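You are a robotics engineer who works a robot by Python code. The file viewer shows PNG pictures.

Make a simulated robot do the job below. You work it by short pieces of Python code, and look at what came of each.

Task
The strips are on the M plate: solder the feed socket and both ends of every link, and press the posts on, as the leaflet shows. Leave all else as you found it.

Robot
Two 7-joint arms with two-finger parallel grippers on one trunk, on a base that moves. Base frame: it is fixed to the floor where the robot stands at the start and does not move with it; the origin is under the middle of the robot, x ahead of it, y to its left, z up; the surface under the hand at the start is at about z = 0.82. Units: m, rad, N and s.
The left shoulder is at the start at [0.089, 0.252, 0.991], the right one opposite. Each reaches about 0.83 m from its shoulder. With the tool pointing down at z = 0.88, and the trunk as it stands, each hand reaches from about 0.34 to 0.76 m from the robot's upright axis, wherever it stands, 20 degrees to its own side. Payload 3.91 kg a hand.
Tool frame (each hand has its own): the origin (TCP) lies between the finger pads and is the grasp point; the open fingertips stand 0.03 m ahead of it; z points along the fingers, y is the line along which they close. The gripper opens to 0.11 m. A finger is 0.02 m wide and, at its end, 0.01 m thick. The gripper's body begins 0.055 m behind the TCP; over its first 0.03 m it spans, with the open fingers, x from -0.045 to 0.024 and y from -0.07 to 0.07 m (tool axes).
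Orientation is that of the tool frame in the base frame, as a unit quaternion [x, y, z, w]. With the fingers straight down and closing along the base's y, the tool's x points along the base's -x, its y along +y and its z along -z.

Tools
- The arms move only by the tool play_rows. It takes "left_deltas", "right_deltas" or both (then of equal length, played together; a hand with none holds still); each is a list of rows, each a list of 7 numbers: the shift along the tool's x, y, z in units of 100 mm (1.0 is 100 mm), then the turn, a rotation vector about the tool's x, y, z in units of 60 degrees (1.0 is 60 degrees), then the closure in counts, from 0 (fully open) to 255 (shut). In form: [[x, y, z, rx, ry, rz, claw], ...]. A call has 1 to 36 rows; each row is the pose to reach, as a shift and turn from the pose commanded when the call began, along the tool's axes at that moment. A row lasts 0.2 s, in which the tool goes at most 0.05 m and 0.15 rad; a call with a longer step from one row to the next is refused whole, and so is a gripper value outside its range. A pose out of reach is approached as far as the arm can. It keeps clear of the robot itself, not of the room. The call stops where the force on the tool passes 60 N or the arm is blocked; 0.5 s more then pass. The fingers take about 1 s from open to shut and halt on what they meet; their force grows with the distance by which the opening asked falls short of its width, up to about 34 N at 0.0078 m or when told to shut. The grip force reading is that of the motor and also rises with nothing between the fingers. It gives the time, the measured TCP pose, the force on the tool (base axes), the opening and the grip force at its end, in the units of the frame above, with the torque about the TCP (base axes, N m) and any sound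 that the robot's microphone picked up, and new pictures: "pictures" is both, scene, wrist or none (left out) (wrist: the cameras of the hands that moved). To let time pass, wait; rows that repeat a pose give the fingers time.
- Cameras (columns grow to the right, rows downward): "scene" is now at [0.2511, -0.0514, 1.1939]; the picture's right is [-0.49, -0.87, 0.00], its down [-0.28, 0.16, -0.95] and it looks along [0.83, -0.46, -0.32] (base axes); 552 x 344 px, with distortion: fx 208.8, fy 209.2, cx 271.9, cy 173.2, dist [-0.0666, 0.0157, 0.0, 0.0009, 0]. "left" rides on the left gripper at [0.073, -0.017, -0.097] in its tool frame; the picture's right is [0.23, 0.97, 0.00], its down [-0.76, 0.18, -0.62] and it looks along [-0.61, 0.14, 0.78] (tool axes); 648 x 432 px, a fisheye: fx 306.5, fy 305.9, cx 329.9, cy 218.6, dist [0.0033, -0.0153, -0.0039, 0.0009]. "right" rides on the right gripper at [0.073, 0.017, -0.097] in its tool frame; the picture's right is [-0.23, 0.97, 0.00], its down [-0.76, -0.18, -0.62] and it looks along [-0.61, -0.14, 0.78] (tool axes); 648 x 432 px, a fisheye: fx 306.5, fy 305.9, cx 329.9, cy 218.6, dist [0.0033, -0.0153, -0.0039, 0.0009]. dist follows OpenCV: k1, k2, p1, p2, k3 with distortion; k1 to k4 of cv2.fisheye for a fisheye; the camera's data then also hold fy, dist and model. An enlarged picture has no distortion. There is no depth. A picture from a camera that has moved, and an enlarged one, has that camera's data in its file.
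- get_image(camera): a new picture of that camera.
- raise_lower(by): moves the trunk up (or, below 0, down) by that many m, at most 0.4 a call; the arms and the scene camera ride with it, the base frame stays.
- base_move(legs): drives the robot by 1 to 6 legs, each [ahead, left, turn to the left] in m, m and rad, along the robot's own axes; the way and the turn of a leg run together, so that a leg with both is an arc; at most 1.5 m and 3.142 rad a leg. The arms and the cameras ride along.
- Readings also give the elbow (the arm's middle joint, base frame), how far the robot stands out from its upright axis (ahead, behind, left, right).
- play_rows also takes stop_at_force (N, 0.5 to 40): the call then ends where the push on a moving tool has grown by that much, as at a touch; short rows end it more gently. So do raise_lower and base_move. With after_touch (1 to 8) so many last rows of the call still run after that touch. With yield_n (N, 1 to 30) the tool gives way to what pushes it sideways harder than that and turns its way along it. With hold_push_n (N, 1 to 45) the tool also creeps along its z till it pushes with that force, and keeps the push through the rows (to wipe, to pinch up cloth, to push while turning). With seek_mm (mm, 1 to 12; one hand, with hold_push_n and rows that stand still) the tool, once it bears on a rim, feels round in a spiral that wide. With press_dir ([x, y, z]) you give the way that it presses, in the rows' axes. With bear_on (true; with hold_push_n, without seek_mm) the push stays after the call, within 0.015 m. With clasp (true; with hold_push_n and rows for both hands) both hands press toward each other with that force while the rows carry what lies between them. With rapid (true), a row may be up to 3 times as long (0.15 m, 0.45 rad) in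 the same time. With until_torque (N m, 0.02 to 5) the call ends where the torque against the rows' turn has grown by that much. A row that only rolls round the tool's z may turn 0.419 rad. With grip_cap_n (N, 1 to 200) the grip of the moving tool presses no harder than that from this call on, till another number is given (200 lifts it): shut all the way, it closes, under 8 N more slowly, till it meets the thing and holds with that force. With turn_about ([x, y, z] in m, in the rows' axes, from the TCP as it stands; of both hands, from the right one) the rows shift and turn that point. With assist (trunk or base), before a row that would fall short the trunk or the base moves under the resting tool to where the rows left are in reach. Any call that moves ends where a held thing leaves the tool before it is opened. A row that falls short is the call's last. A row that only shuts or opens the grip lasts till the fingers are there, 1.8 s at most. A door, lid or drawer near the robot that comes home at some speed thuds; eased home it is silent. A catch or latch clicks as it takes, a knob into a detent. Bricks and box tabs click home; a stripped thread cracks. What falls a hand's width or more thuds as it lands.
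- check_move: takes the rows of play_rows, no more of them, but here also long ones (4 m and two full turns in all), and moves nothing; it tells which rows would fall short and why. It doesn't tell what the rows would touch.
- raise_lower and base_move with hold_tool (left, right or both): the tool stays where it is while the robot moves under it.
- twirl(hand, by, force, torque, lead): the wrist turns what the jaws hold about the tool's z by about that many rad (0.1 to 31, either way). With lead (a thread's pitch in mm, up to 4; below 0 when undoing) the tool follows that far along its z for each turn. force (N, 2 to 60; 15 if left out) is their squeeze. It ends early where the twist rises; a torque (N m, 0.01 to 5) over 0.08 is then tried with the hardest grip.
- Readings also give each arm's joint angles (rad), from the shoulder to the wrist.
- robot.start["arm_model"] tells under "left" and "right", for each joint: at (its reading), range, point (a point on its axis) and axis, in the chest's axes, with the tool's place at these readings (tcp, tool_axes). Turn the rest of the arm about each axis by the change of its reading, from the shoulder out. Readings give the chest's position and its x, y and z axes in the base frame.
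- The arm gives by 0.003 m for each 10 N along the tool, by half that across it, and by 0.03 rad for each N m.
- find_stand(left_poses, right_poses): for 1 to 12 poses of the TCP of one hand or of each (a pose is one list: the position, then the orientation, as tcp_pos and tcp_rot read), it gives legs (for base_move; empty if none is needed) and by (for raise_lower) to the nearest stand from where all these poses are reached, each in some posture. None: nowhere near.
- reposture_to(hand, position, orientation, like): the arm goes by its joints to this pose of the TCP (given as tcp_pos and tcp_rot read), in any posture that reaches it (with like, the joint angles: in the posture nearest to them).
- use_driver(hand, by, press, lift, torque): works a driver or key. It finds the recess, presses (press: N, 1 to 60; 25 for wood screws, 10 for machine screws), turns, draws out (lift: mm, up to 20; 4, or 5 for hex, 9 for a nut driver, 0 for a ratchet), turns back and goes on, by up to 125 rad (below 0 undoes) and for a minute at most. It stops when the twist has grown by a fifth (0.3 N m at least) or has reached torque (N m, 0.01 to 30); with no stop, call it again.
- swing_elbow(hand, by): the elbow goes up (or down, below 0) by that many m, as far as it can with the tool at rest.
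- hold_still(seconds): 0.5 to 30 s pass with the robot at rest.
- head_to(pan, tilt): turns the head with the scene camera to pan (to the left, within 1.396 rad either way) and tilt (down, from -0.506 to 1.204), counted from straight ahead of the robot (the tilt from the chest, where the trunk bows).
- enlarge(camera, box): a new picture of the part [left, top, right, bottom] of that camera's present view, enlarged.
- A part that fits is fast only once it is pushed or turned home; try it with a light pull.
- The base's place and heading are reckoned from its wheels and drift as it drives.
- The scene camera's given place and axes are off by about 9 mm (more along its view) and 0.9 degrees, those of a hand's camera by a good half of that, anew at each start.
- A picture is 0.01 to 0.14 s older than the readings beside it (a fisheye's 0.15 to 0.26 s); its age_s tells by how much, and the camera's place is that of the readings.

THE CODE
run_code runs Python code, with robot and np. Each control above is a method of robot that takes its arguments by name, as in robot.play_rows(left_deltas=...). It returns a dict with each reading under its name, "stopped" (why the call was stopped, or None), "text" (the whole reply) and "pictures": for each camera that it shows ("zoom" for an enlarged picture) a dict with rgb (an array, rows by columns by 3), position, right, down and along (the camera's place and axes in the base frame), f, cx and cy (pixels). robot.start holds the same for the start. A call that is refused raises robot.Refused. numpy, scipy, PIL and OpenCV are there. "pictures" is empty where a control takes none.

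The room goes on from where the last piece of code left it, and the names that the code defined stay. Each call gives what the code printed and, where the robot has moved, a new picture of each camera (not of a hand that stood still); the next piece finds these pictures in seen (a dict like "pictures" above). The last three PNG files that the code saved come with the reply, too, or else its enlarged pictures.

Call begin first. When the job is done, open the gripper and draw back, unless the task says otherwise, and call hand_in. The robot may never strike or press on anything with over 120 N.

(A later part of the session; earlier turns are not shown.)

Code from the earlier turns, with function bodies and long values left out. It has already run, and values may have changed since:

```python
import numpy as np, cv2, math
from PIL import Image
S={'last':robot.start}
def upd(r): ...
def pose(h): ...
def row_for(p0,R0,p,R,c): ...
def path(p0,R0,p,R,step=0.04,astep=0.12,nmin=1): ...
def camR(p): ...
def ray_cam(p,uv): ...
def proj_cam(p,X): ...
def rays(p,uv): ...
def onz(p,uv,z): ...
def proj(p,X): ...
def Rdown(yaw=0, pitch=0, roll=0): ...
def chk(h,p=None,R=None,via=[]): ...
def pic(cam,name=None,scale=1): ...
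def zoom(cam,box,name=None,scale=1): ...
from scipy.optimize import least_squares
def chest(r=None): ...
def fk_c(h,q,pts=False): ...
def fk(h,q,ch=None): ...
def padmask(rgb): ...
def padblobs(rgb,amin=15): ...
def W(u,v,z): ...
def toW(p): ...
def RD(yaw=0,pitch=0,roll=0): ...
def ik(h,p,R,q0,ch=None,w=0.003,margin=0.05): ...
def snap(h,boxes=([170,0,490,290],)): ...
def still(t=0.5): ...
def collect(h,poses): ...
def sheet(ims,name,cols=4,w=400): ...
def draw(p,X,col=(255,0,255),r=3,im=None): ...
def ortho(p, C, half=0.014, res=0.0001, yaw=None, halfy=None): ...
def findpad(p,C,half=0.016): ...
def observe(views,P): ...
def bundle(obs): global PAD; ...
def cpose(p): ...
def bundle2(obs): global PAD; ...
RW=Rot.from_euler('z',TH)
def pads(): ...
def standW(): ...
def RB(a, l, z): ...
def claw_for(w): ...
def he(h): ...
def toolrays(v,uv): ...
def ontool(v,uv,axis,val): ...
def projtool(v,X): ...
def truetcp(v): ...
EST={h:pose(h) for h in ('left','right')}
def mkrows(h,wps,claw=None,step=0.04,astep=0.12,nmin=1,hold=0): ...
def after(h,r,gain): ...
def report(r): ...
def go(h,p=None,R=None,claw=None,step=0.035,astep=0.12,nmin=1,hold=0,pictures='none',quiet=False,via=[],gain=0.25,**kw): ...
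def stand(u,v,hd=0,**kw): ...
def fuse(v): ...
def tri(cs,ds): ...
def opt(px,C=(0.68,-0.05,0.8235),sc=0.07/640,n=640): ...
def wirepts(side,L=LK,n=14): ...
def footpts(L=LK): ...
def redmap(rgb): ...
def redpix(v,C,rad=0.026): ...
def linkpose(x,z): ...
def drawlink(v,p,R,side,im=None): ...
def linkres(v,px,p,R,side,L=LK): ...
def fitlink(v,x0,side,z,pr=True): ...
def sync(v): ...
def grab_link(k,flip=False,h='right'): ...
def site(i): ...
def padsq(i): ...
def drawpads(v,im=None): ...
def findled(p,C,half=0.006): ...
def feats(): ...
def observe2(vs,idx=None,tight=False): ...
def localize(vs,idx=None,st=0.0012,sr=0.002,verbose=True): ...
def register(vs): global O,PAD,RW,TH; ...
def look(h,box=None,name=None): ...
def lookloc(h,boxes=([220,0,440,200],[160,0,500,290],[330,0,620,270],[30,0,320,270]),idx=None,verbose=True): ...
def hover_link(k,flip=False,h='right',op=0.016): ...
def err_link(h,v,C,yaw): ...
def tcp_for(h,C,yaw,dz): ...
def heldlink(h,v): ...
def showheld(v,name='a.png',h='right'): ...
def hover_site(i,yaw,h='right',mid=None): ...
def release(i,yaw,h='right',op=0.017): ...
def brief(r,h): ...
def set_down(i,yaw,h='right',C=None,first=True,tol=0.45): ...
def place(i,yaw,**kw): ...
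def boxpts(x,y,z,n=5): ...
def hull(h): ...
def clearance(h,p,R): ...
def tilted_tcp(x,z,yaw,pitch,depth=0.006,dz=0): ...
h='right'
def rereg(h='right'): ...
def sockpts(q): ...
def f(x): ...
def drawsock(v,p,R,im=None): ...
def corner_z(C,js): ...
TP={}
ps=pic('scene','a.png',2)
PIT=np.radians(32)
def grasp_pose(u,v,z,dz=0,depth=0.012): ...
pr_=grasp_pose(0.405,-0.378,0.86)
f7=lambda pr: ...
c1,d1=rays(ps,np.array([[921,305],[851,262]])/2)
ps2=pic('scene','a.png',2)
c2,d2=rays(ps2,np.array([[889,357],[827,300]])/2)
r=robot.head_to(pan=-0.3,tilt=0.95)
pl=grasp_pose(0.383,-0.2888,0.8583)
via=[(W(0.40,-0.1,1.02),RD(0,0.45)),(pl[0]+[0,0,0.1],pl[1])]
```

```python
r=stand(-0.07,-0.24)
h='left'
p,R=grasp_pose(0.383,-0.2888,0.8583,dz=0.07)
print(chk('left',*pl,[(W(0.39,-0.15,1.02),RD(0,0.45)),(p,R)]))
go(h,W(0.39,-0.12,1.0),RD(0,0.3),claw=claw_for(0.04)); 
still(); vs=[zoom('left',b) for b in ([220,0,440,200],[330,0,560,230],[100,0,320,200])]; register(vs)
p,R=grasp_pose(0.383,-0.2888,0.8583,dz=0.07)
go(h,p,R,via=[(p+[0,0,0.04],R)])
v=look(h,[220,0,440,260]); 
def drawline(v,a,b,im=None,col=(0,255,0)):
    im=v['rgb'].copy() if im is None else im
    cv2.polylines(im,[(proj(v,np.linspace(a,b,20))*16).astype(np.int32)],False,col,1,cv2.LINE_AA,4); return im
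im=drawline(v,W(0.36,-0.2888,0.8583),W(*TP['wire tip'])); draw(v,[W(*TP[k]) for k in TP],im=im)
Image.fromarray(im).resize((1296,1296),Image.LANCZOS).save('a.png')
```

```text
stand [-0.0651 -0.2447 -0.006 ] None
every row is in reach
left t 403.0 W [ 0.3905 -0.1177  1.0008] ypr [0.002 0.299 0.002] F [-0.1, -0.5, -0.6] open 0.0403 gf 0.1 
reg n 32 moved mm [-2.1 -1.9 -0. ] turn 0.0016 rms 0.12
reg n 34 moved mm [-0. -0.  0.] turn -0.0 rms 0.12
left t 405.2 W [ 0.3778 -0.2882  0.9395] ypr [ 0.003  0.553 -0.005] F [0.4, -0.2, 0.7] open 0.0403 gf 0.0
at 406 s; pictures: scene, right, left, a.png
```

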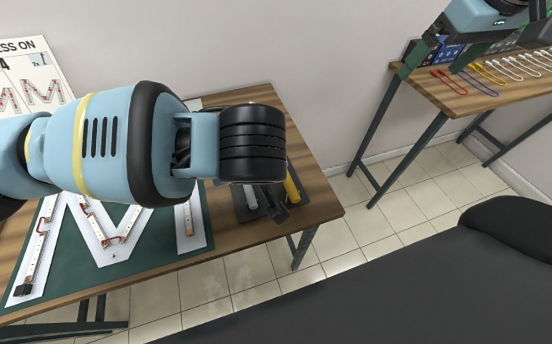

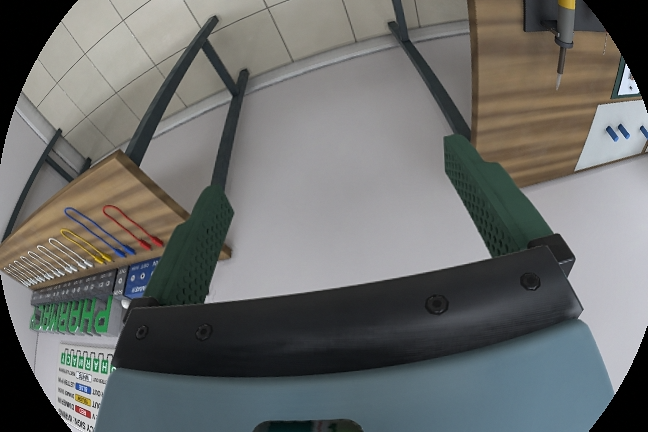

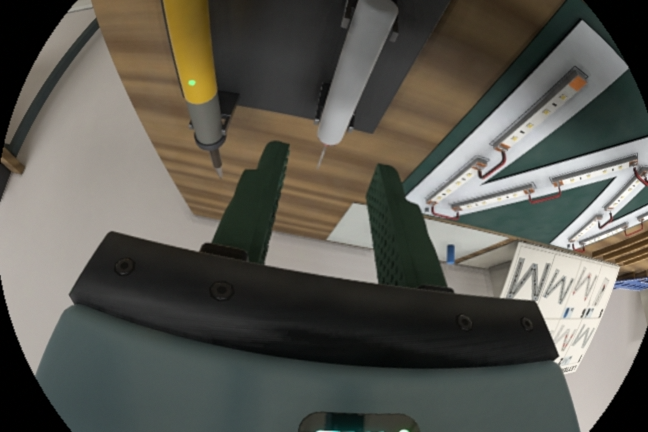

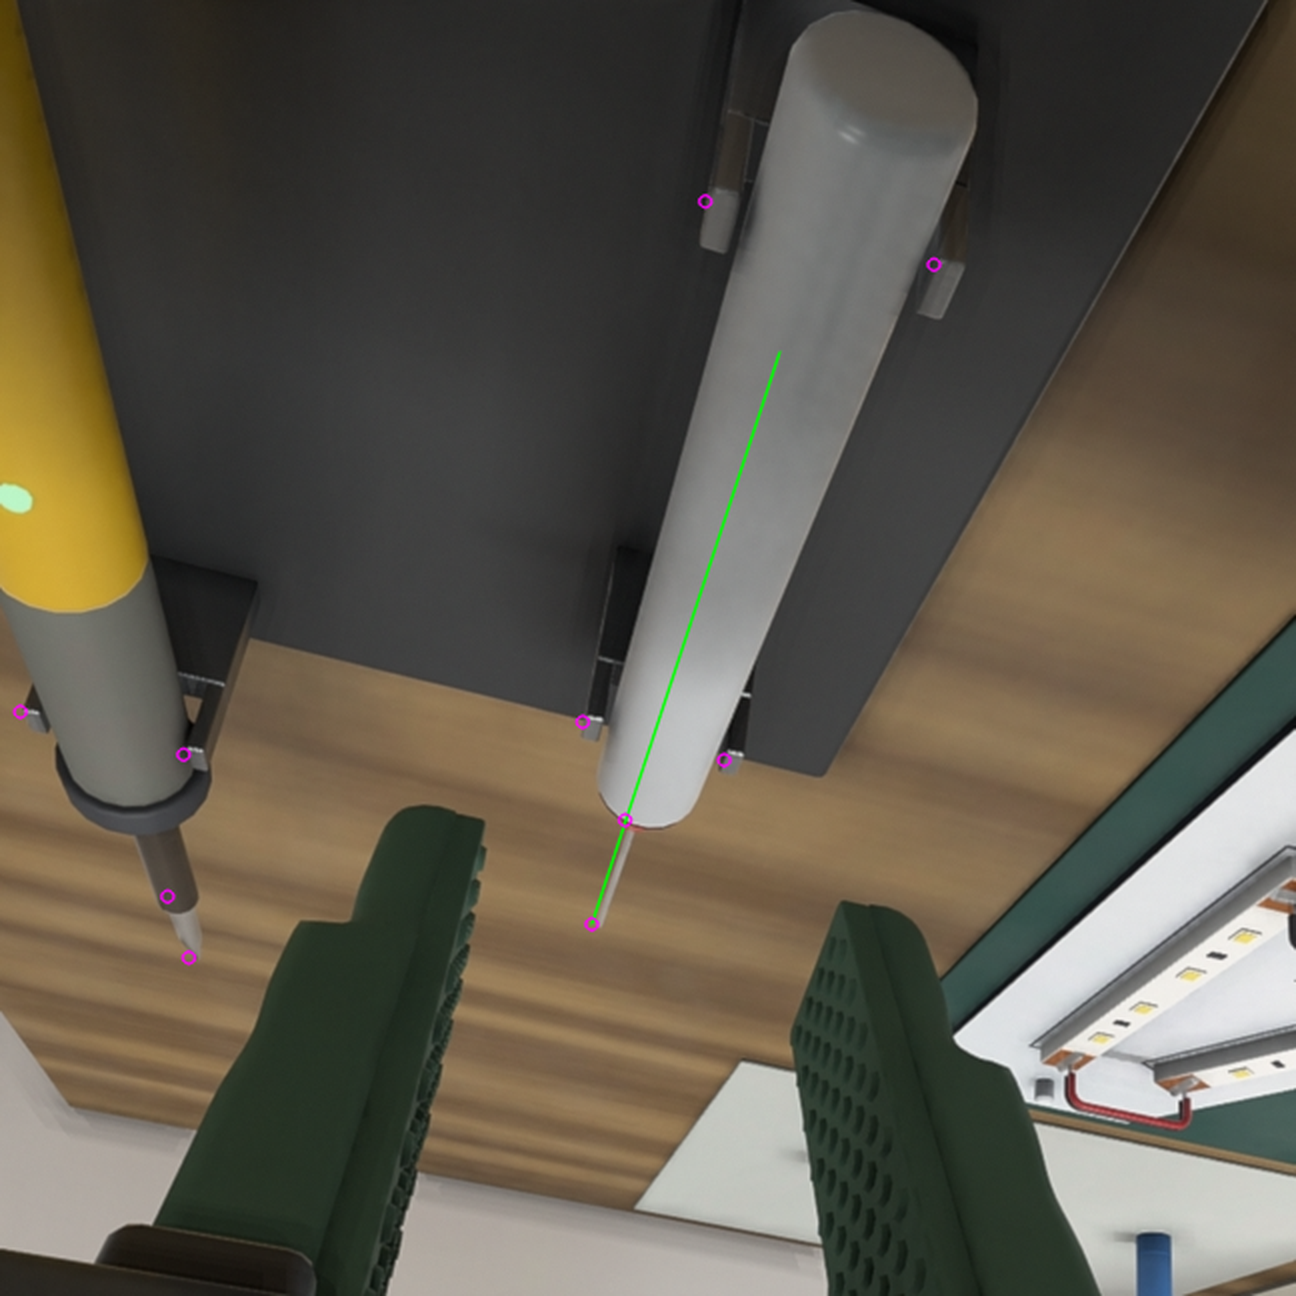

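```python
print(ontool(v,np.array([[484,821],[842,903]])/2-0.25,2,0.03))
names=['p rest rear R','p rest rear L','p rest front R','p rest front L','wire tip','i rest front L','i rest front R','iron tip','led']
px=np.array([(718,220),(942,288),(591,727),(733,761),(597,930),(198,757),(37,720),(198,961),(14,498)])/2-0.25
def fitshift(v,names,px):
    s=least_squares(lambda x:(proj(v,np.array([W(*(TP[k]+x)) for k in names]))-px).ravel(),np.zeros(3),x_scale=0.001); print(s.x*1000,s.fun.round(1)); return s.x
sh=fitshift(v,names,px); sync(v)
p,R=grasp_pose(0.383+sh[0],-0.2888+sh[1],0.8583+sh[2])
go(h,p,R,gain=0,step=0.008,stop_at_force=5)
v=look(h,[240,100,420,280]); im=drawline(v,W(*(np.array([0.36,-0.2888,0.8583])+sh)),W(*(TP['wire tip']+sh)))
Image.fromarray(im).save('a.png'); PENPOSE=(toW(p),sh.copy())
```

```text
[[ 0.0105 -0.0213  0.03  ]
 [ 0.0104  0.0199  0.03  ]]
[ 2.2594  1.8037 -1.0377] [ 0.2  1.6 -0.2 -1.8  0.6  0.4 -0.7  2.2  0.9 -1.8 -0.2  1.3 -0.2 -1.3
  0.3 -0.9 -0.4 -0.3]
left t 409.0 W [ 0.3797 -0.2877  0.8661] ypr [-0.001  0.563 -0.001] F [0.5, -0.1, 0.0] open 0.0403 gf 0.1
at 410 s; pictures: scene, left, a.png
```

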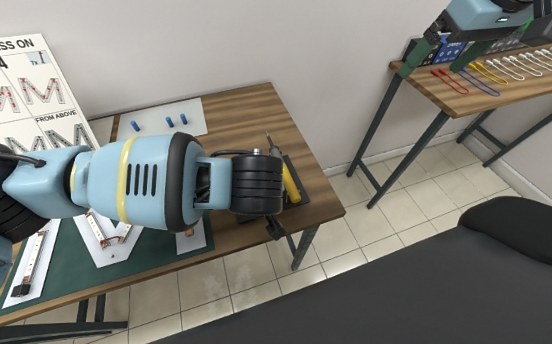

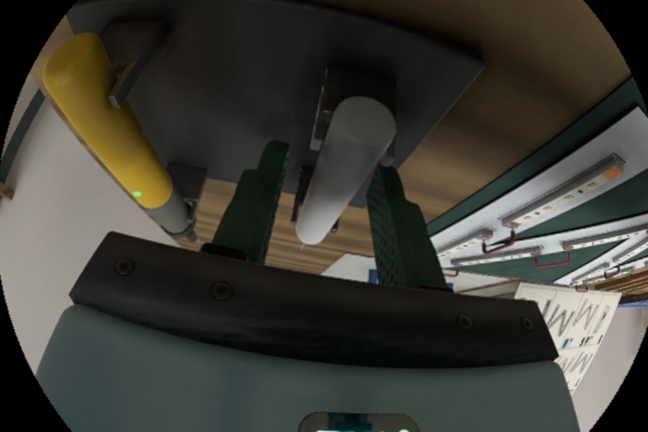

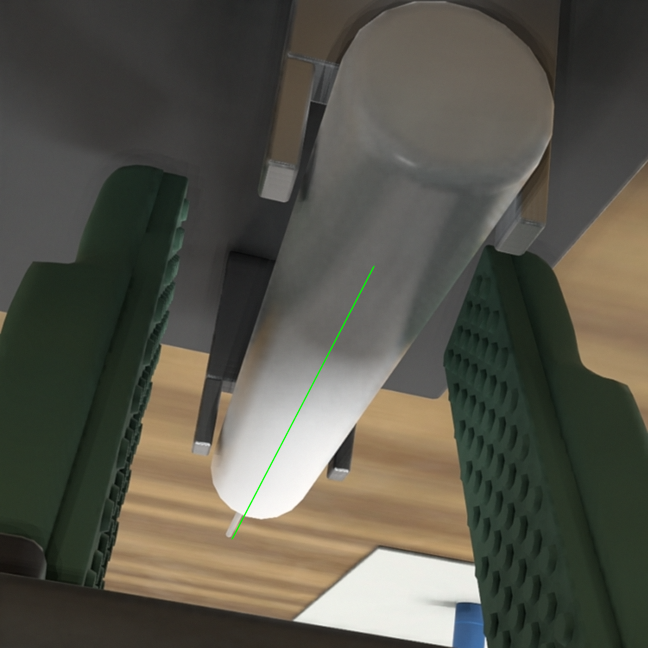

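```python
PIT=np.radians(45)
p,R=grasp_pose(0.378+sh[0],-0.2888+sh[1],0.8583+sh[2])
P=toW(p+R.apply(hull('left'))); 
for lo,hi in ((0.2,0.265),(0.265,0.31),(0.31,0.36)):
    m=(P[:,0]>lo)&(P[:,0]<=hi); print(lo,hi,P[m,2].min())
print(chk('left',p,R,[(EST['left'][0]+[0,0,0.03],None),(p+[0,0,0.03],R)]))
print(chk('left',p+[0,0,0.08],R,[(p,R)]))
print(S['last']['left_joint angles'],toW(S['last']['left_elbow']))
```

```text
0.2 0.265 0.8459485580158181
0.265 0.31 0.8813038970751456
0.31 0.36 0.8869607513246379
every row is in reach
every row is in reach
[2.023, 0.103, -1.705, 1.953, 0.913, -1.637, 1.88] [0.3379 0.0117 1.0635]
at 410 s; pictures: scene
```

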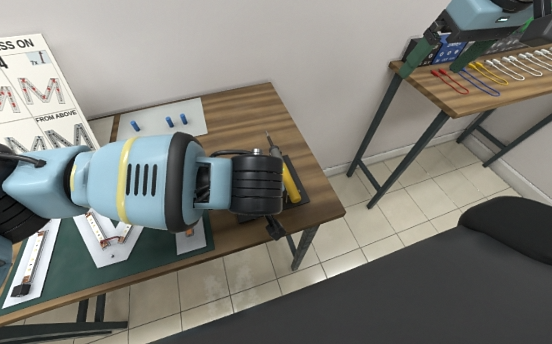

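```python
go('left',p,R,via=[(EST['left'][0]+[0,0,0.02],None),(p+[0,0,0.02],R)],gain=0,step=0.008,astep=0.06,stop_at_force=5)
v0=look('left',[220,90,440,290]); vpen_rest=v0
print(robot.hold_still(seconds=1)['left_ft_force'])
go('left',claw=255,hold=6,gain=0,grip_cap_n=200)
v1=look('left',[220,90,440,290]); print(S['last']['left_ft_force'])
PENGRIP=(toW(EST['left'][0]),RW.inv()*EST['left'][1])
go('left',EST['left'][0]+[0,0,0.06],gain=0,step=0.008)
v2=look('left',[220,90,440,290]); sheet([v0['rgb'],v1['rgb'],v2['rgb']],'a.png',3,600); print(S['last']['left_ft_force'],S['last']['left_ft_torque'])
```

```text
left t 412.4 W [ 0.372  -0.287   0.8661] ypr [ 0.001  0.792 -0.   ] F [-0.3, -0.8, -0.9] open 0.0403 gf 0.0 
[0.1, -0.2, 0.5]
left t 415.8 W [ 0.3721 -0.287   0.8662] ypr [ 0.001  0.792 -0.   ] F [-0.4, -0.1, -0.3] open 0.0169 gf 34.2 
[-0.5, 0.6, 0.9]
left t 418.3 W [ 0.3721 -0.2859  0.9252] ypr [ 0.002  0.792 -0.003] F [-0.4, 0.0, -0.6] open 0.0169 gf 34.3 
[0.3, 0.6, -0.1] [-0.02, 0.01, 0.01]
at 419 s; pictures: scene, left, a.png
```

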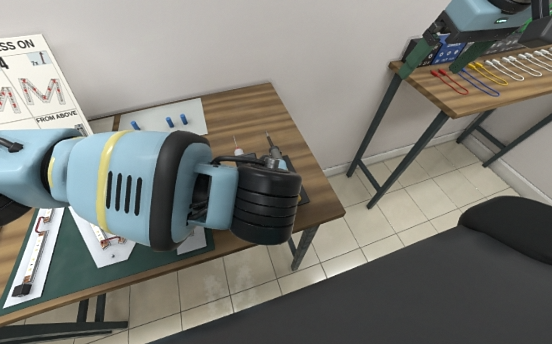

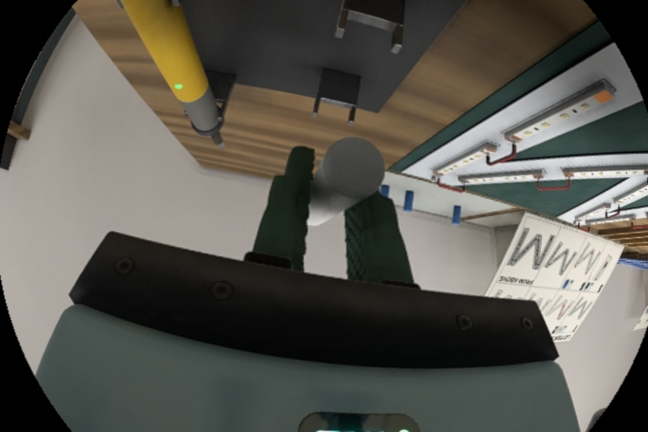

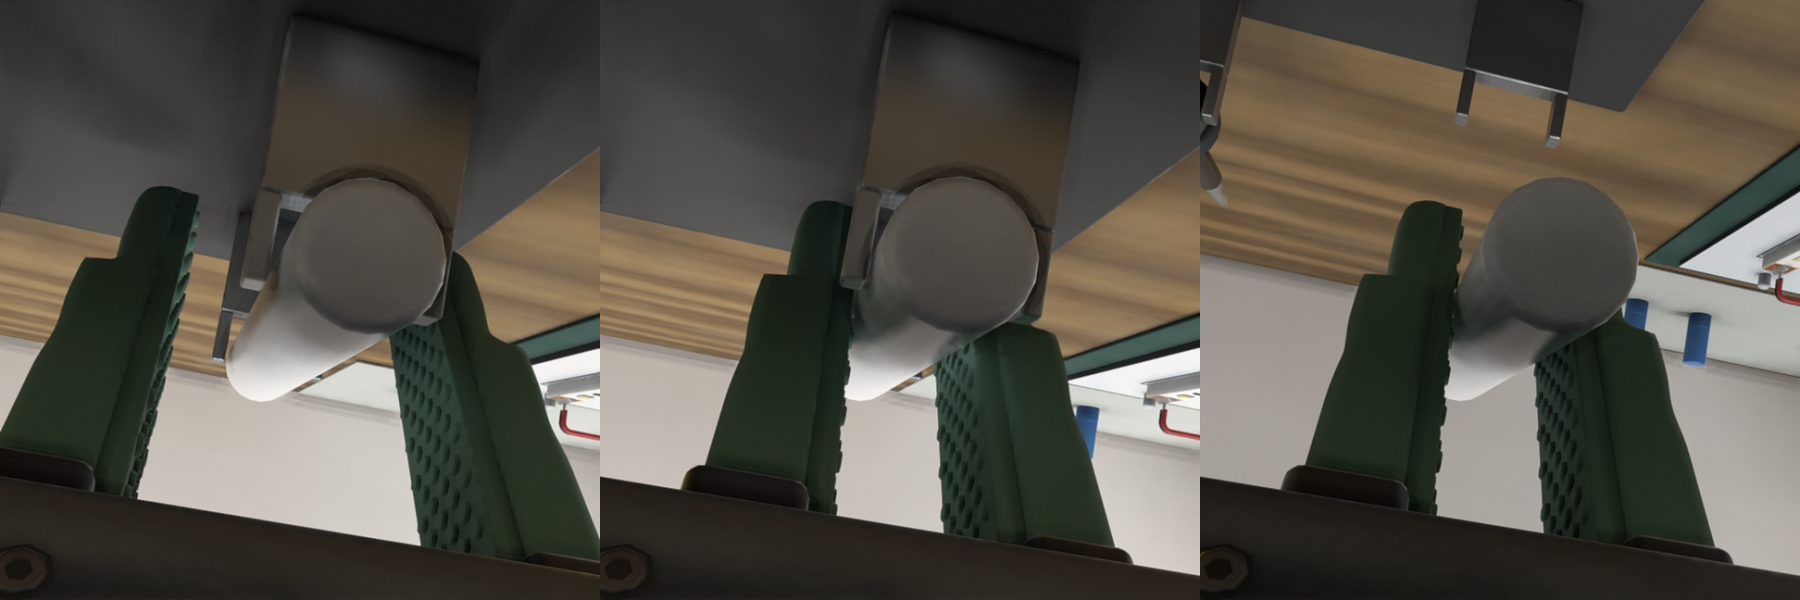

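```python
via=[(W(0.375,-0.28,1.0),None)]
print(chk('left',W(0.37,0.05,1.03),RD(-0.2,0.4),via))
go('left',W(0.37,0.05,1.03),RD(-0.2,0.4),via=via)
h='right'
p,R=grasp_pose(0.402+sh[0],-0.378+sh[1],0.86+sh[2],dz=0.07)
print(chk(h,p-[0,0,0.07],R,[(p+[0,0,0.06],R)]))
go(h,p,R,via=[(p+[0,0,0.06],R)],claw=claw_for(0.045))
v=look(h,[220,0,460,240])
im=drawline(v,W(*(np.array([0.36,-0.378,0.86])+sh)),W(*(TP['iron tip']+sh))); draw(v,[W(*(TP[k]+sh)) for k in TP],im=im)
Image.fromarray(im).resize((1296,1296),Image.LANCZOS).save('a.png')
```

```text
every row is in reach
left t 421.8 W [0.3699 0.0508 1.0306] ypr [-0.199  0.403  0.001] F [-0.7, -0.5, -0.3] open 0.0169 gf 34.1 
every row is in reach
right t 424.4 W [ 0.3952 -0.3737  0.9371] ypr [ 0.001  0.786 -0.006] F [-0.4, 0.6, 0.4] open 0.0717 gf 0.2
at 425 s; pictures: scene, right, left, a.png
```

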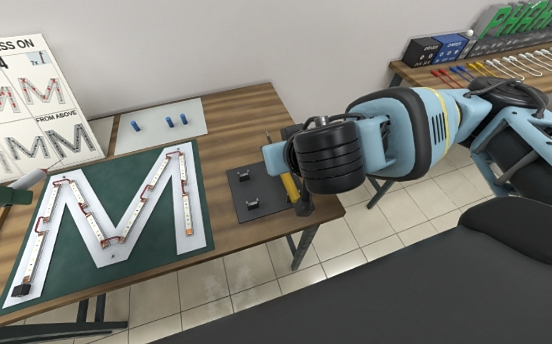

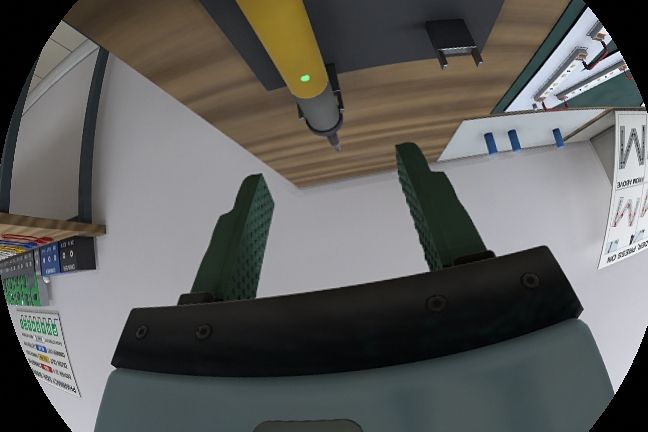

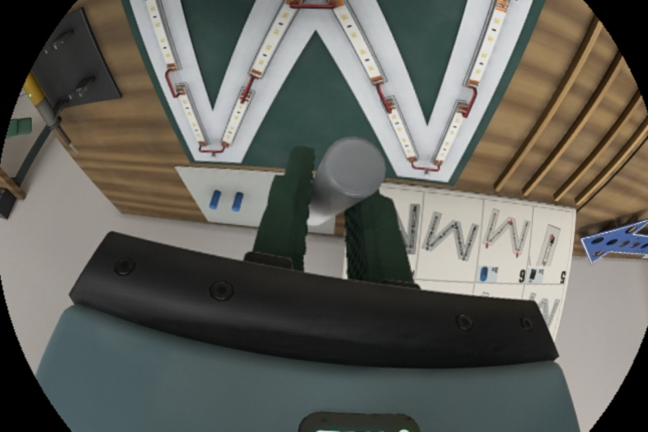

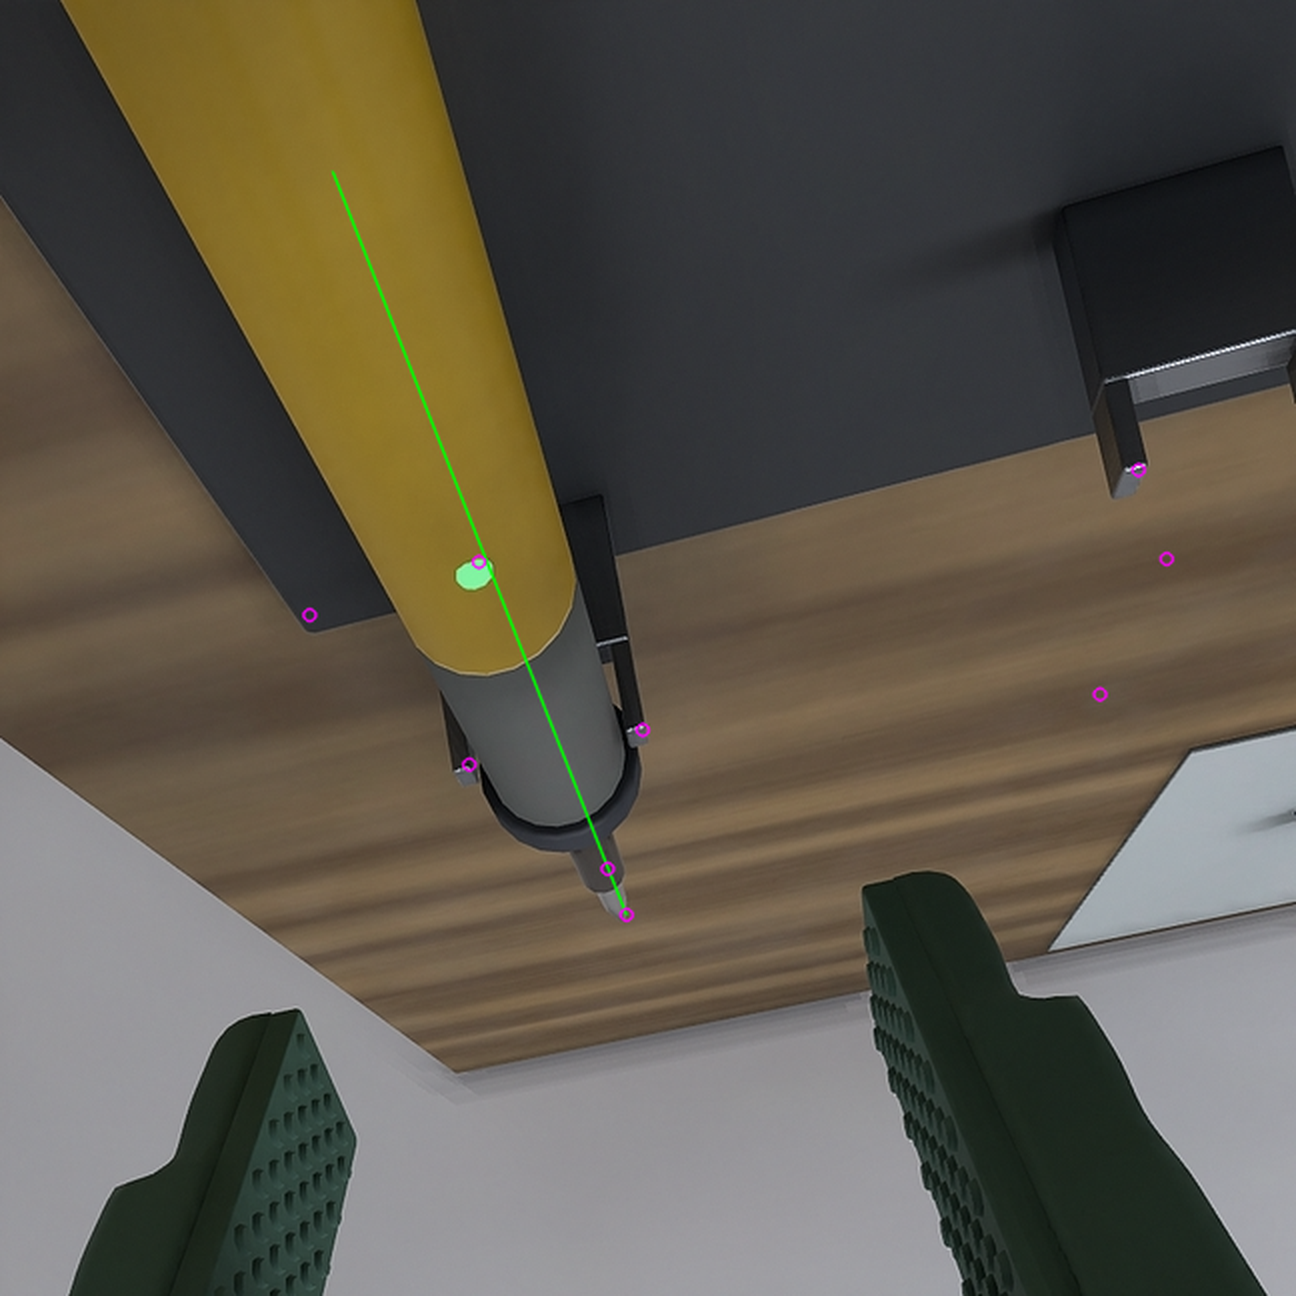

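```python
shi=fitshift(v,['led','i rest front L','i rest front R','p rest front R','iron tip'],np.array([(473,575),(638,737),(466,774),(1128,481),(622,920)])/2-0.25); sync(v)
go(h,claw=claw_for(0.045),hold=3,grip_cap_n=200,gain=0)
p,R=grasp_pose(0.402+shi[0],-0.378+shi[1],0.86+shi[2])
P=toW(p+R.apply(hull('right')))
for lo,hi in ((0.2,0.265),(0.265,0.31),(0.31,0.36)):
    m=(P[:,0]>lo)&(P[:,0]<=hi); print(lo,hi,P[m,2].min())
go(h,p,R,gain=0,step=0.006,stop_at_force=4)
v0=look(h,[200,70,420,290]); viron_rest=v0; Image.fromarray(v0['rgb']).save('a.png')
```

```text
[ 3.2764  0.8419 -0.4088] [ 0.  -0.  -0.2  0.5 -0.4 -0.9  0.3  0.5  0.5 -0.3]
right t 426.7 W [ 0.3952 -0.3717  0.9373] ypr [-0.002  0.786 -0.002] F [-0.4, -0.5, -0.7] open 0.0444 gf 0.1 
0.2 0.265 0.8482774717380496
0.265 0.31 0.8571163065028814
0.31 0.36 0.8892896650468693
right t 429.8 W [ 0.3987 -0.376   0.8682] ypr [ 0.002  0.782 -0.007] F [0.5, 0.4, 0.0] open 0.0444 gf 0.0
at 430 s; pictures: scene, right, a.png
```

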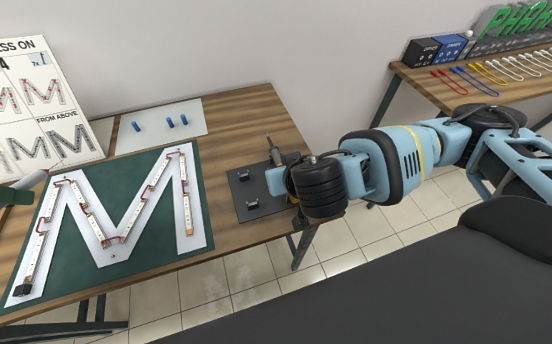

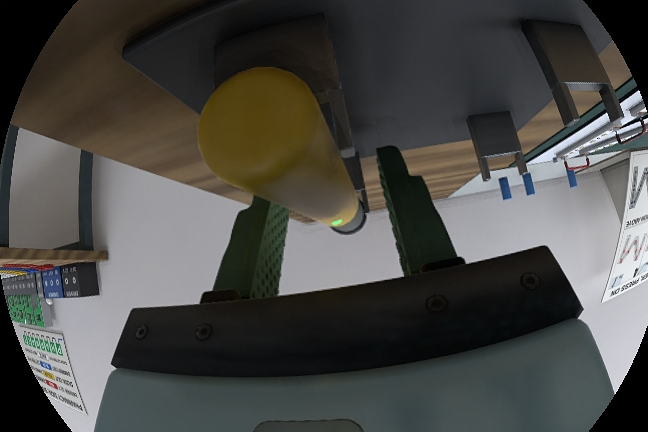

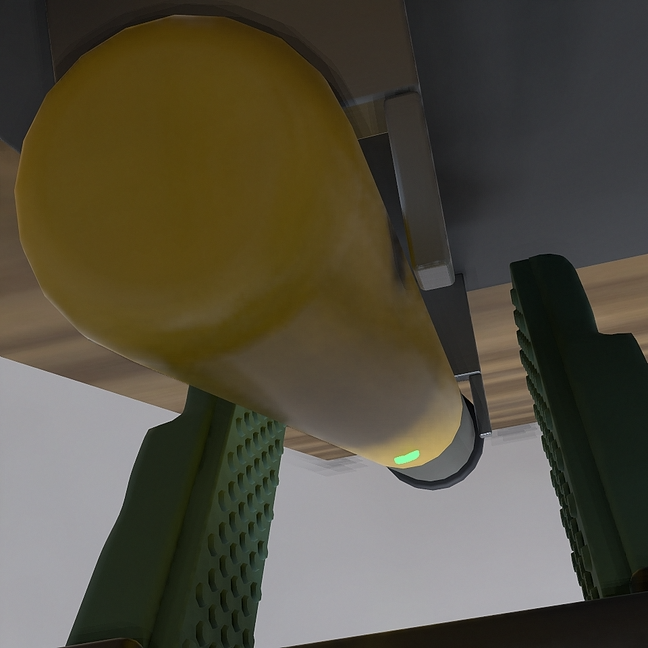

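```python
go(h,claw=255,hold=6,gain=0,grip_cap_n=200)
v1=look(h,[200,70,420,290]); print(S['last']['right_ft_force'])
IRONGRIP=(toW(EST[h][0]),RW.inv()*EST[h][1])
go(h,EST[h][0]+[0,0,0.06],gain=0,step=0.008)
v2=look(h,[200,70,420,290]); sheet([v0['rgb'],v1['rgb'],v2['rgb']],'a.png',3,600); print(S['last']['right_ft_force'],S['last']['right_ft_torque'])
c,s_=np.cos(PIT),np.sin(PIT)
AX=np.array([-c,0,s_])
TIP={'left':np.array([0,0,0.012])+AX*(TP['wire tip'][0]-0.378),'right':np.array([0,0,0.012])+AX*(TP['iron tip'][0]-0.402)}; print(TIP)
```

```text
right t 432.3 W [ 0.3985 -0.376   0.8686] ypr [ 0.001  0.781 -0.004] F [0.0, -0.8, 0.4] open 0.0212 gf 34.7 
[-0.8, -0.4, 0.3]
right t 434.9 W [ 0.3968 -0.3763  0.9281] ypr [ 0.003  0.781 -0.005] F [0.2, -0.3, -1.1] open 0.0212 gf 34.0 
[0.0, 0.3, -0.5] [0.01, -0.01, 0.02]
{'left': array([-0.0796,  0.    ,  0.0916]), 'right': array([-0.1016,  0.    ,  0.1136])}
at 435 s; pictures: scene, right, a.png
```

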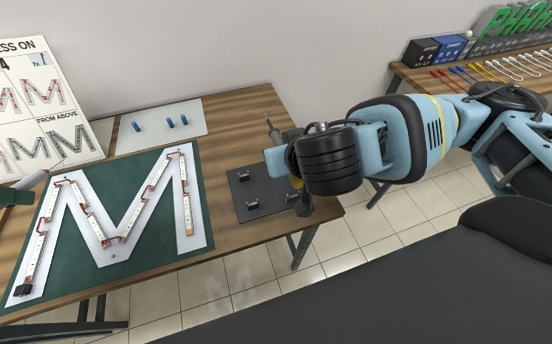

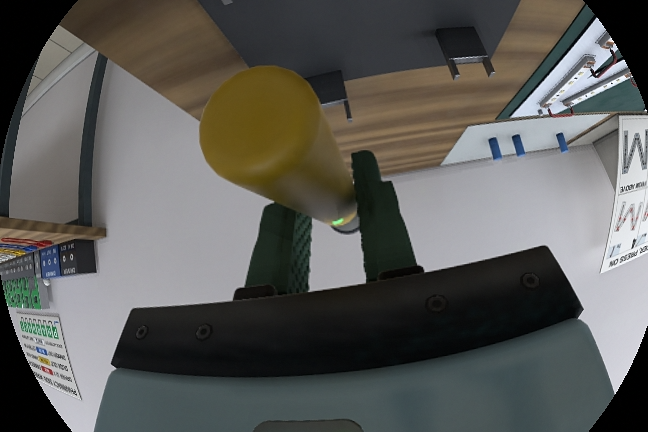

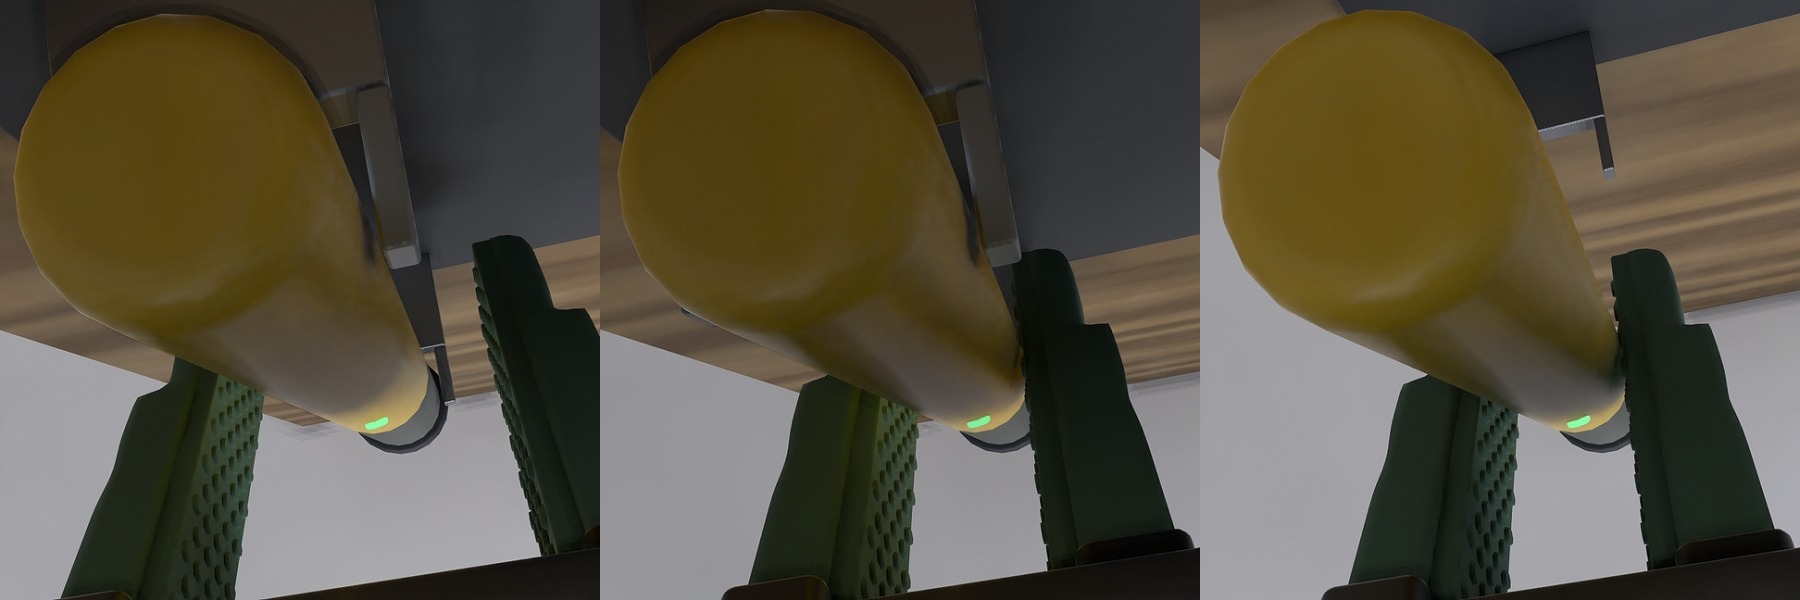

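```python
ELEV=np.radians(40)
def tip_pose(h,P,az,el=None):
    R=RD(np.radians(az),PIT-(ELEV if el is None else el)); return W(*P)-R.apply(TIP[h]),R
def tipW(h,pr=None):
    p,R=pr or EST[h]; return toW(p+R.apply(TIP[h]))
sw=standW()
pR=tip_pose('right',(sw[0]+0.50,sw[1]-0.08,0.93),55); pL=tip_pose('left',(sw[0]+0.50,sw[1]+0.08,0.93),-55)
viaR=[(EST['right'][0]+[0,0,0.11],None)]
print(chk('right',*pR,viaR)); print(chk('left',*pL))
go('right',*pR,via=viaR); go('left',*pL)
r=stand(-0.05,0.0)
r=robot.head_to(pan=0,tilt=1.0); upd(r); print(r['text'])
```

```text
every row is in reach
every row is in reach
right t 438.6 W [ 0.3733 -0.411   1.0338] ypr [0.963 0.084 0.002] F [0.5, 0.8, -1.8] open 0.0212 gf 33.9 
left t 440.4 W [ 0.3864 -0.0914  1.0141] ypr [-0.955  0.087  0.002] F [0.6, -0.2, -0.3] open 0.0169 gf 34.5 
stand [-0.0566  0.0024 -0.0076] None
t: 444.6
left_tcp_pos: [0.6111, -0.0114, 1.0144]
left_tcp_rot: [0.574, 0.817, -0.025, 0.037]
left_ft_force: [-0.9, -0.4, 0.9]
left_ft_torque: [-0.01, -0.03, 0.01]
left_opening: 0.0169
left_grasp_force: 33.4
left_joint angles: [2.25, 0.73, -1.457, 2.011, 1.745, -1.634, 0.353]
left_elbow: [0.579, 0.3046, 1.1516]
right_tcp_pos: [0.5112, -0.318, 1.0341]
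right_tcp_rot: [-0.338, 0.94, 0.015, 0.04]
right_ft_force: [0.2, -0.1, -0.9]
right_ft_torque: [0.02, 0.0, 0.0]
right_opening: 0.0212
right_grasp_force: 34.2
right_joint angles: [2.142, 0.75, -1.257, 2.037, 1.744, -1.784, 0.349]
right_elbow: [0.3233, -0.5682, 1.1304]
trunk travel left (down, up): [-0.369, 0.145]
robot x, y, heading: [0.1317, -0.0347, -0.278]
stands out: [0.509, 0.301, 0.518, 0.53]
chest position: [0.185, -0.0501, 1.1152]
chest axes: [[0.8376, -0.2389, -0.4913], [0.2743, 0.9616, 0.0], [0.4724, -0.1348, 0.871]]
head pan, tilt: [0.0, 1.0]
at 445 s; pictures: scene, right, left
```

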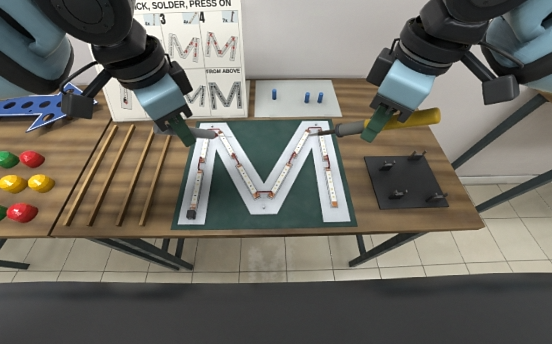

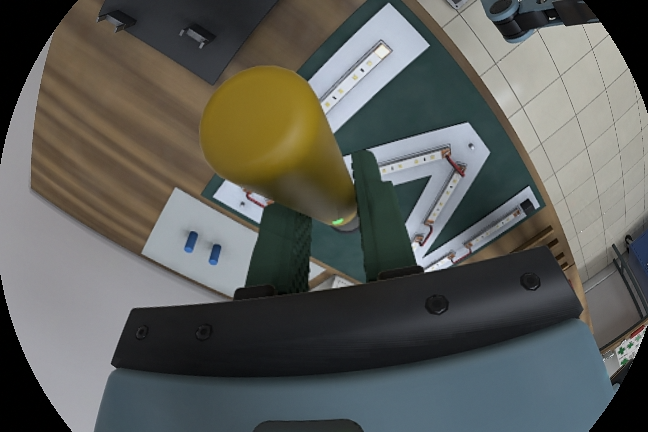

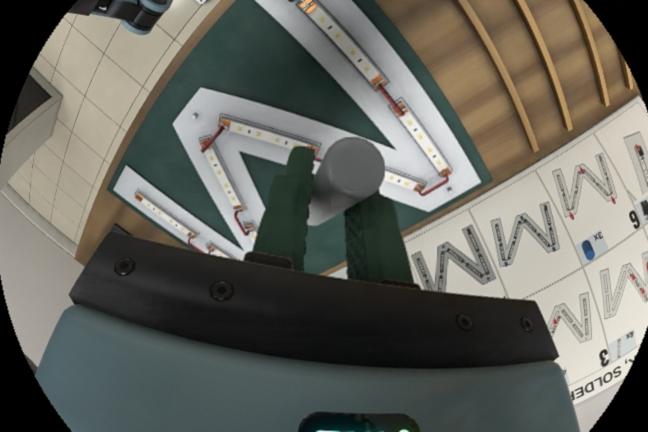

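```python
RAW={}
def rawcam(cam):
    p=pic(cam); RAW[cam]=p; return p
def railrow(cam,x):
    return (305-(x-130)*0.145) if cam=='right' else (232+(x-110)*0.145) if cam=='left' else 340
def tiles(p,size,nmax=4):
    F=feats()[16:]; c,R=cpose(p); uv=proj(p,F); H,Wd=p['rgb'].shape[:2]
    ok=(uv[:,0]>25)&(uv[:,0]<Wd-25)&(uv[:,1]>6)&(uv[:,1]<railrow(p['cam'],uv[:,0])-6)&((F-c)@R.apply([0,0,1])>0.02)&((c[2]-F[:,2])/np.linalg.norm(F-c,axis=1)>0.47)
    if p['cam']=='right': ok&=~((uv[:,0]>215)&(uv[:,0]<385)&(uv[:,1]>80))
    if p['cam']=='left': ok&=~((uv[:,0]>275)&(uv[:,0]<400)&(uv[:,1]>145))
    pts=uv[ok]; out=[]; sy=size if p['cam']!='scene' else size*0.62
    while len(pts) and len(out)<nmax:
        best=None
        for a in pts:
            for b in pts:
                x0=min(max(a[0]-12,0),Wd-size); y0=min(max(b[1]-10,0),H-sy)
                m=(pts[:,0]>x0+5)&(pts[:,0]<x0+size-8)&(pts[:,1]>y0+4)&(pts[:,1]<y0+sy-8)
                if best is None or m.sum()>best[0]: best=(m.sum(),x0,y0,m)
        if best[0]==0: break
        out.append([best[1],best[2],best[1]+size,best[2]+sy]); pts=pts[~best[3]]
    return out
def loccam(cam,verbose=True,reg=False):
    p=rawcam(cam); vs=[zoom(cam,b) for b in tiles(p,130 if cam!='scene' else 92,5)]
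    if reg: register(vs)
    x=localize(vs,verbose=verbose,st=0.0015,sr=0.002) if vs else None
    if x is not None: p['fix']=vs[0]['fix']
    p['nloc']=0 if x is None else 1
    return p
def zoomat(p,X,size=108):
    u=proj(p,X)[0]; H,Wd=p['rgb'].shape[:2]; cam=p['cam']
    sx=size if cam!='scene' else 92; sy=size if cam!='scene' else 57
    x0=min(max(u[0]-sx/2,0),Wd-sx); y0=min(max(u[1]-sy/2,0),H-sy)
    z=zoom(cam,[x0,y0,x0+sx,y0+sy])
    if 'fix' in p: z['fix']=p['fix']
    return z
def crop(z,X,half=80,scale=4,marks=None):
    u=proj(z,X)[0]; M=np.array([[scale,0,half*scale-u[0]*scale],[0,scale,half*scale-u[1]*scale]])
    im=cv2.warpAffine(z['rgb'],M,(int(2*half*scale),int(2*half*scale)),flags=cv2.INTER_CUBIC)
    for P,col in (marks or []):
        q=(proj(z,P)[0]-u)*scale+half*scale
        for dx,dy in ((1,0),(-1,0),(0,1),(0,-1)): cv2.line(im,(int(round(q[0]+dx*8)),int(round(q[1]+dy*8))),(int(round(q[0]+dx*18)),int(round(q[1]+dy*18))),col,1)
    return im,u
def go2(pR=None,pL=None,step=0.02,astep=0.1,hold=0,gain=0,viaR=[],viaL=[],**kw):
    rr=mkrows('right',list(viaR)+[pR or (None,None)],None,step,astep); rl=mkrows('left',list(viaL)+[pL or (None,None)],None,step,astep)
    n=max(len(rr),len(rl))+hold; rr+=[rr[-1]]*(n-len(rr)); rl+=[rl[-1]]*(n-len(rl))
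    if kw.pop('check',True):
        c=robot.check_move(left_deltas=rl,right_deltas=rr)['text']
        if 'every' not in c: raise Exception(c)
    r=robot.play_rows(left_deltas=rl,right_deltas=rr,pictures=kw.pop('pictures','none'),**kw); upd(r); after('right',r,gain); after('left',r,gain); report(r); return r
still(); p=loccam('left',reg=True)
go2(tip_pose('right',(0.50,-0.02,0.875),68),tip_pose('left',(0.50,0.05,0.875),-68),gain=0.3); still()
cams={c:loccam(c) for c in ('right','left','scene')}
print(tipW('right',truetcp(cams['right'])),tipW('left',truetcp(cams['left'])))
```

```text
reg n 28 moved mm [ 0.1  1.4 -0. ] turn -0.0023 rms 0.3
reg n 28 moved mm [-0. -0.  0.] turn -0.0 rms 0.29
   loc n 28 shift mm [-0.15 -0.6  -0.62] rot mrad [ 0.8 -1.1  0.3] res 0.16
   loc n 18 shift mm [-0.19 -0.15 -0.56] rot mrad [-1.4  0.5 -1.1] res 0.14
   loc n 16 shift mm [ 0.09 -0.55 -0.49] rot mrad [ 2.7 -0.7 -1. ] res 0.13
   loc n 60 shift mm [ 1.01 -0.96 -0.77] rot mrad [ 0.4 -1.5 -0.3] res 0.25
[ 0.5008 -0.0184  0.8753] [0.4992 0.0486 0.8758]
at 447 s; pictures: scene, right, left, 905_zoom.png, 906_zoom.png, 907_zoom.png
```

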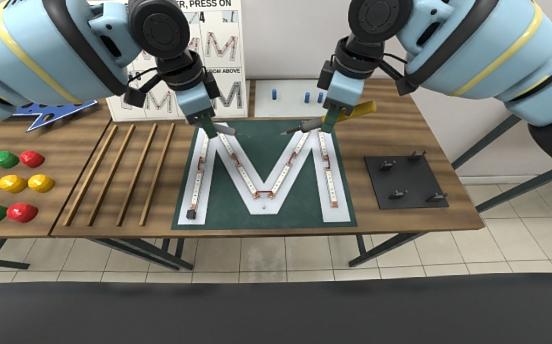

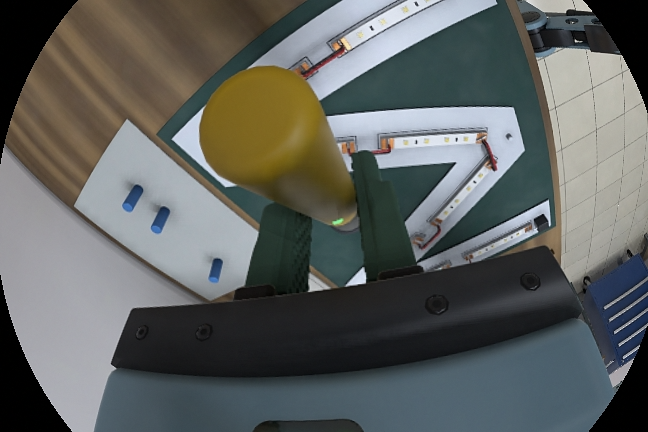

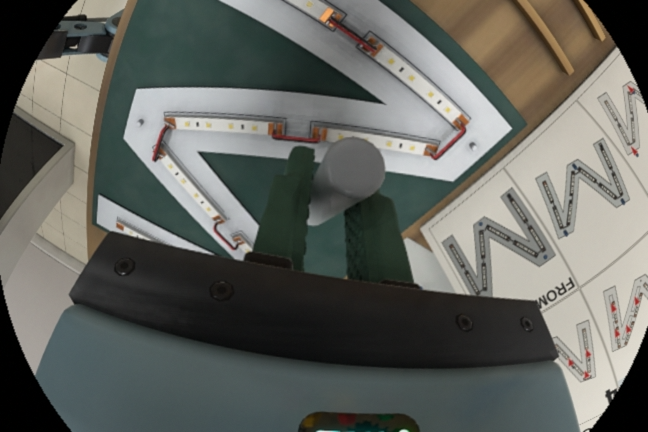

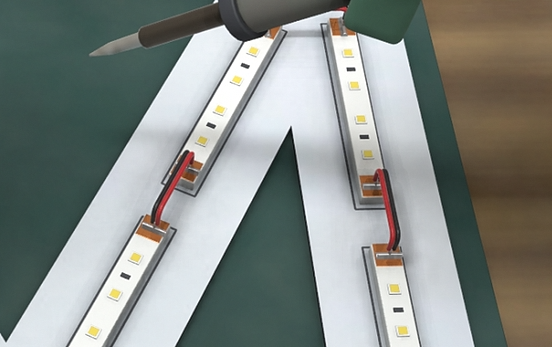

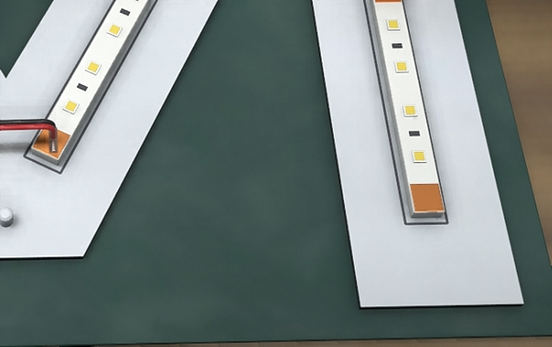

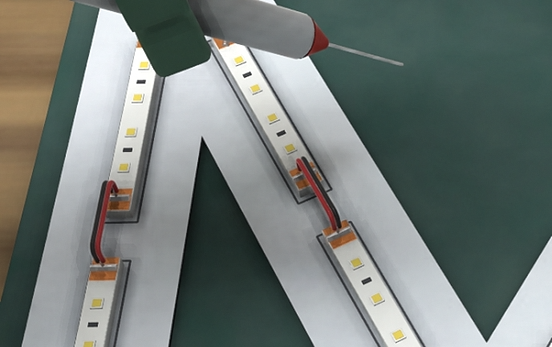

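```python
CAL=[]
def calshot(PR,aR,PL,aL):
    go2(tip_pose('right',PR,aR),tip_pose('left',PL,aL),step=0.015); still()
    cams={c:loccam(c,verbose=False) for c in ('right','left','scene')}
    for hh in ('right','left'): sync(cams[hh])
    rec=dict(tcp={hh:truetcp(cams[hh]) for hh in ('right','left')},z={}); ims=[]
    for hh,oth in (('right','left'),('left','right')):
        p,R=rec['tcp'][hh]; X=p+R.apply(TIP[hh])
        for c in (oth,'scene'):
            z=zoomat(cams[c],X); im,u=crop(z,X,40,5,[(X,(255,0,255))]); rec['z'][hh,c]=(z,u); ims.append(im)
        print(hh,toW(X),'raw px in other',proj(cams[oth],X)[0].round())
    CAL.append(rec); return ims
ims=calshot((0.50,0.005,0.865),68,(0.516,0.02,0.865),-68)
ims+=calshot((0.516,0.005,0.865),68,(0.50,0.02,0.865),-68)
sheet(ims,'a.png',4,400)
```

```text
right [0.5009 0.0058 0.8646] raw px in other [282. 221.]
left [0.5161 0.0191 0.8655] raw px in other [350. 239.]
right [0.5152 0.004  0.864 ] raw px in other [312. 239.]
left [0.4997 0.0201 0.8645] raw px in other [380. 226.]
at 450 s; pictures: scene, right, left, a.png
```

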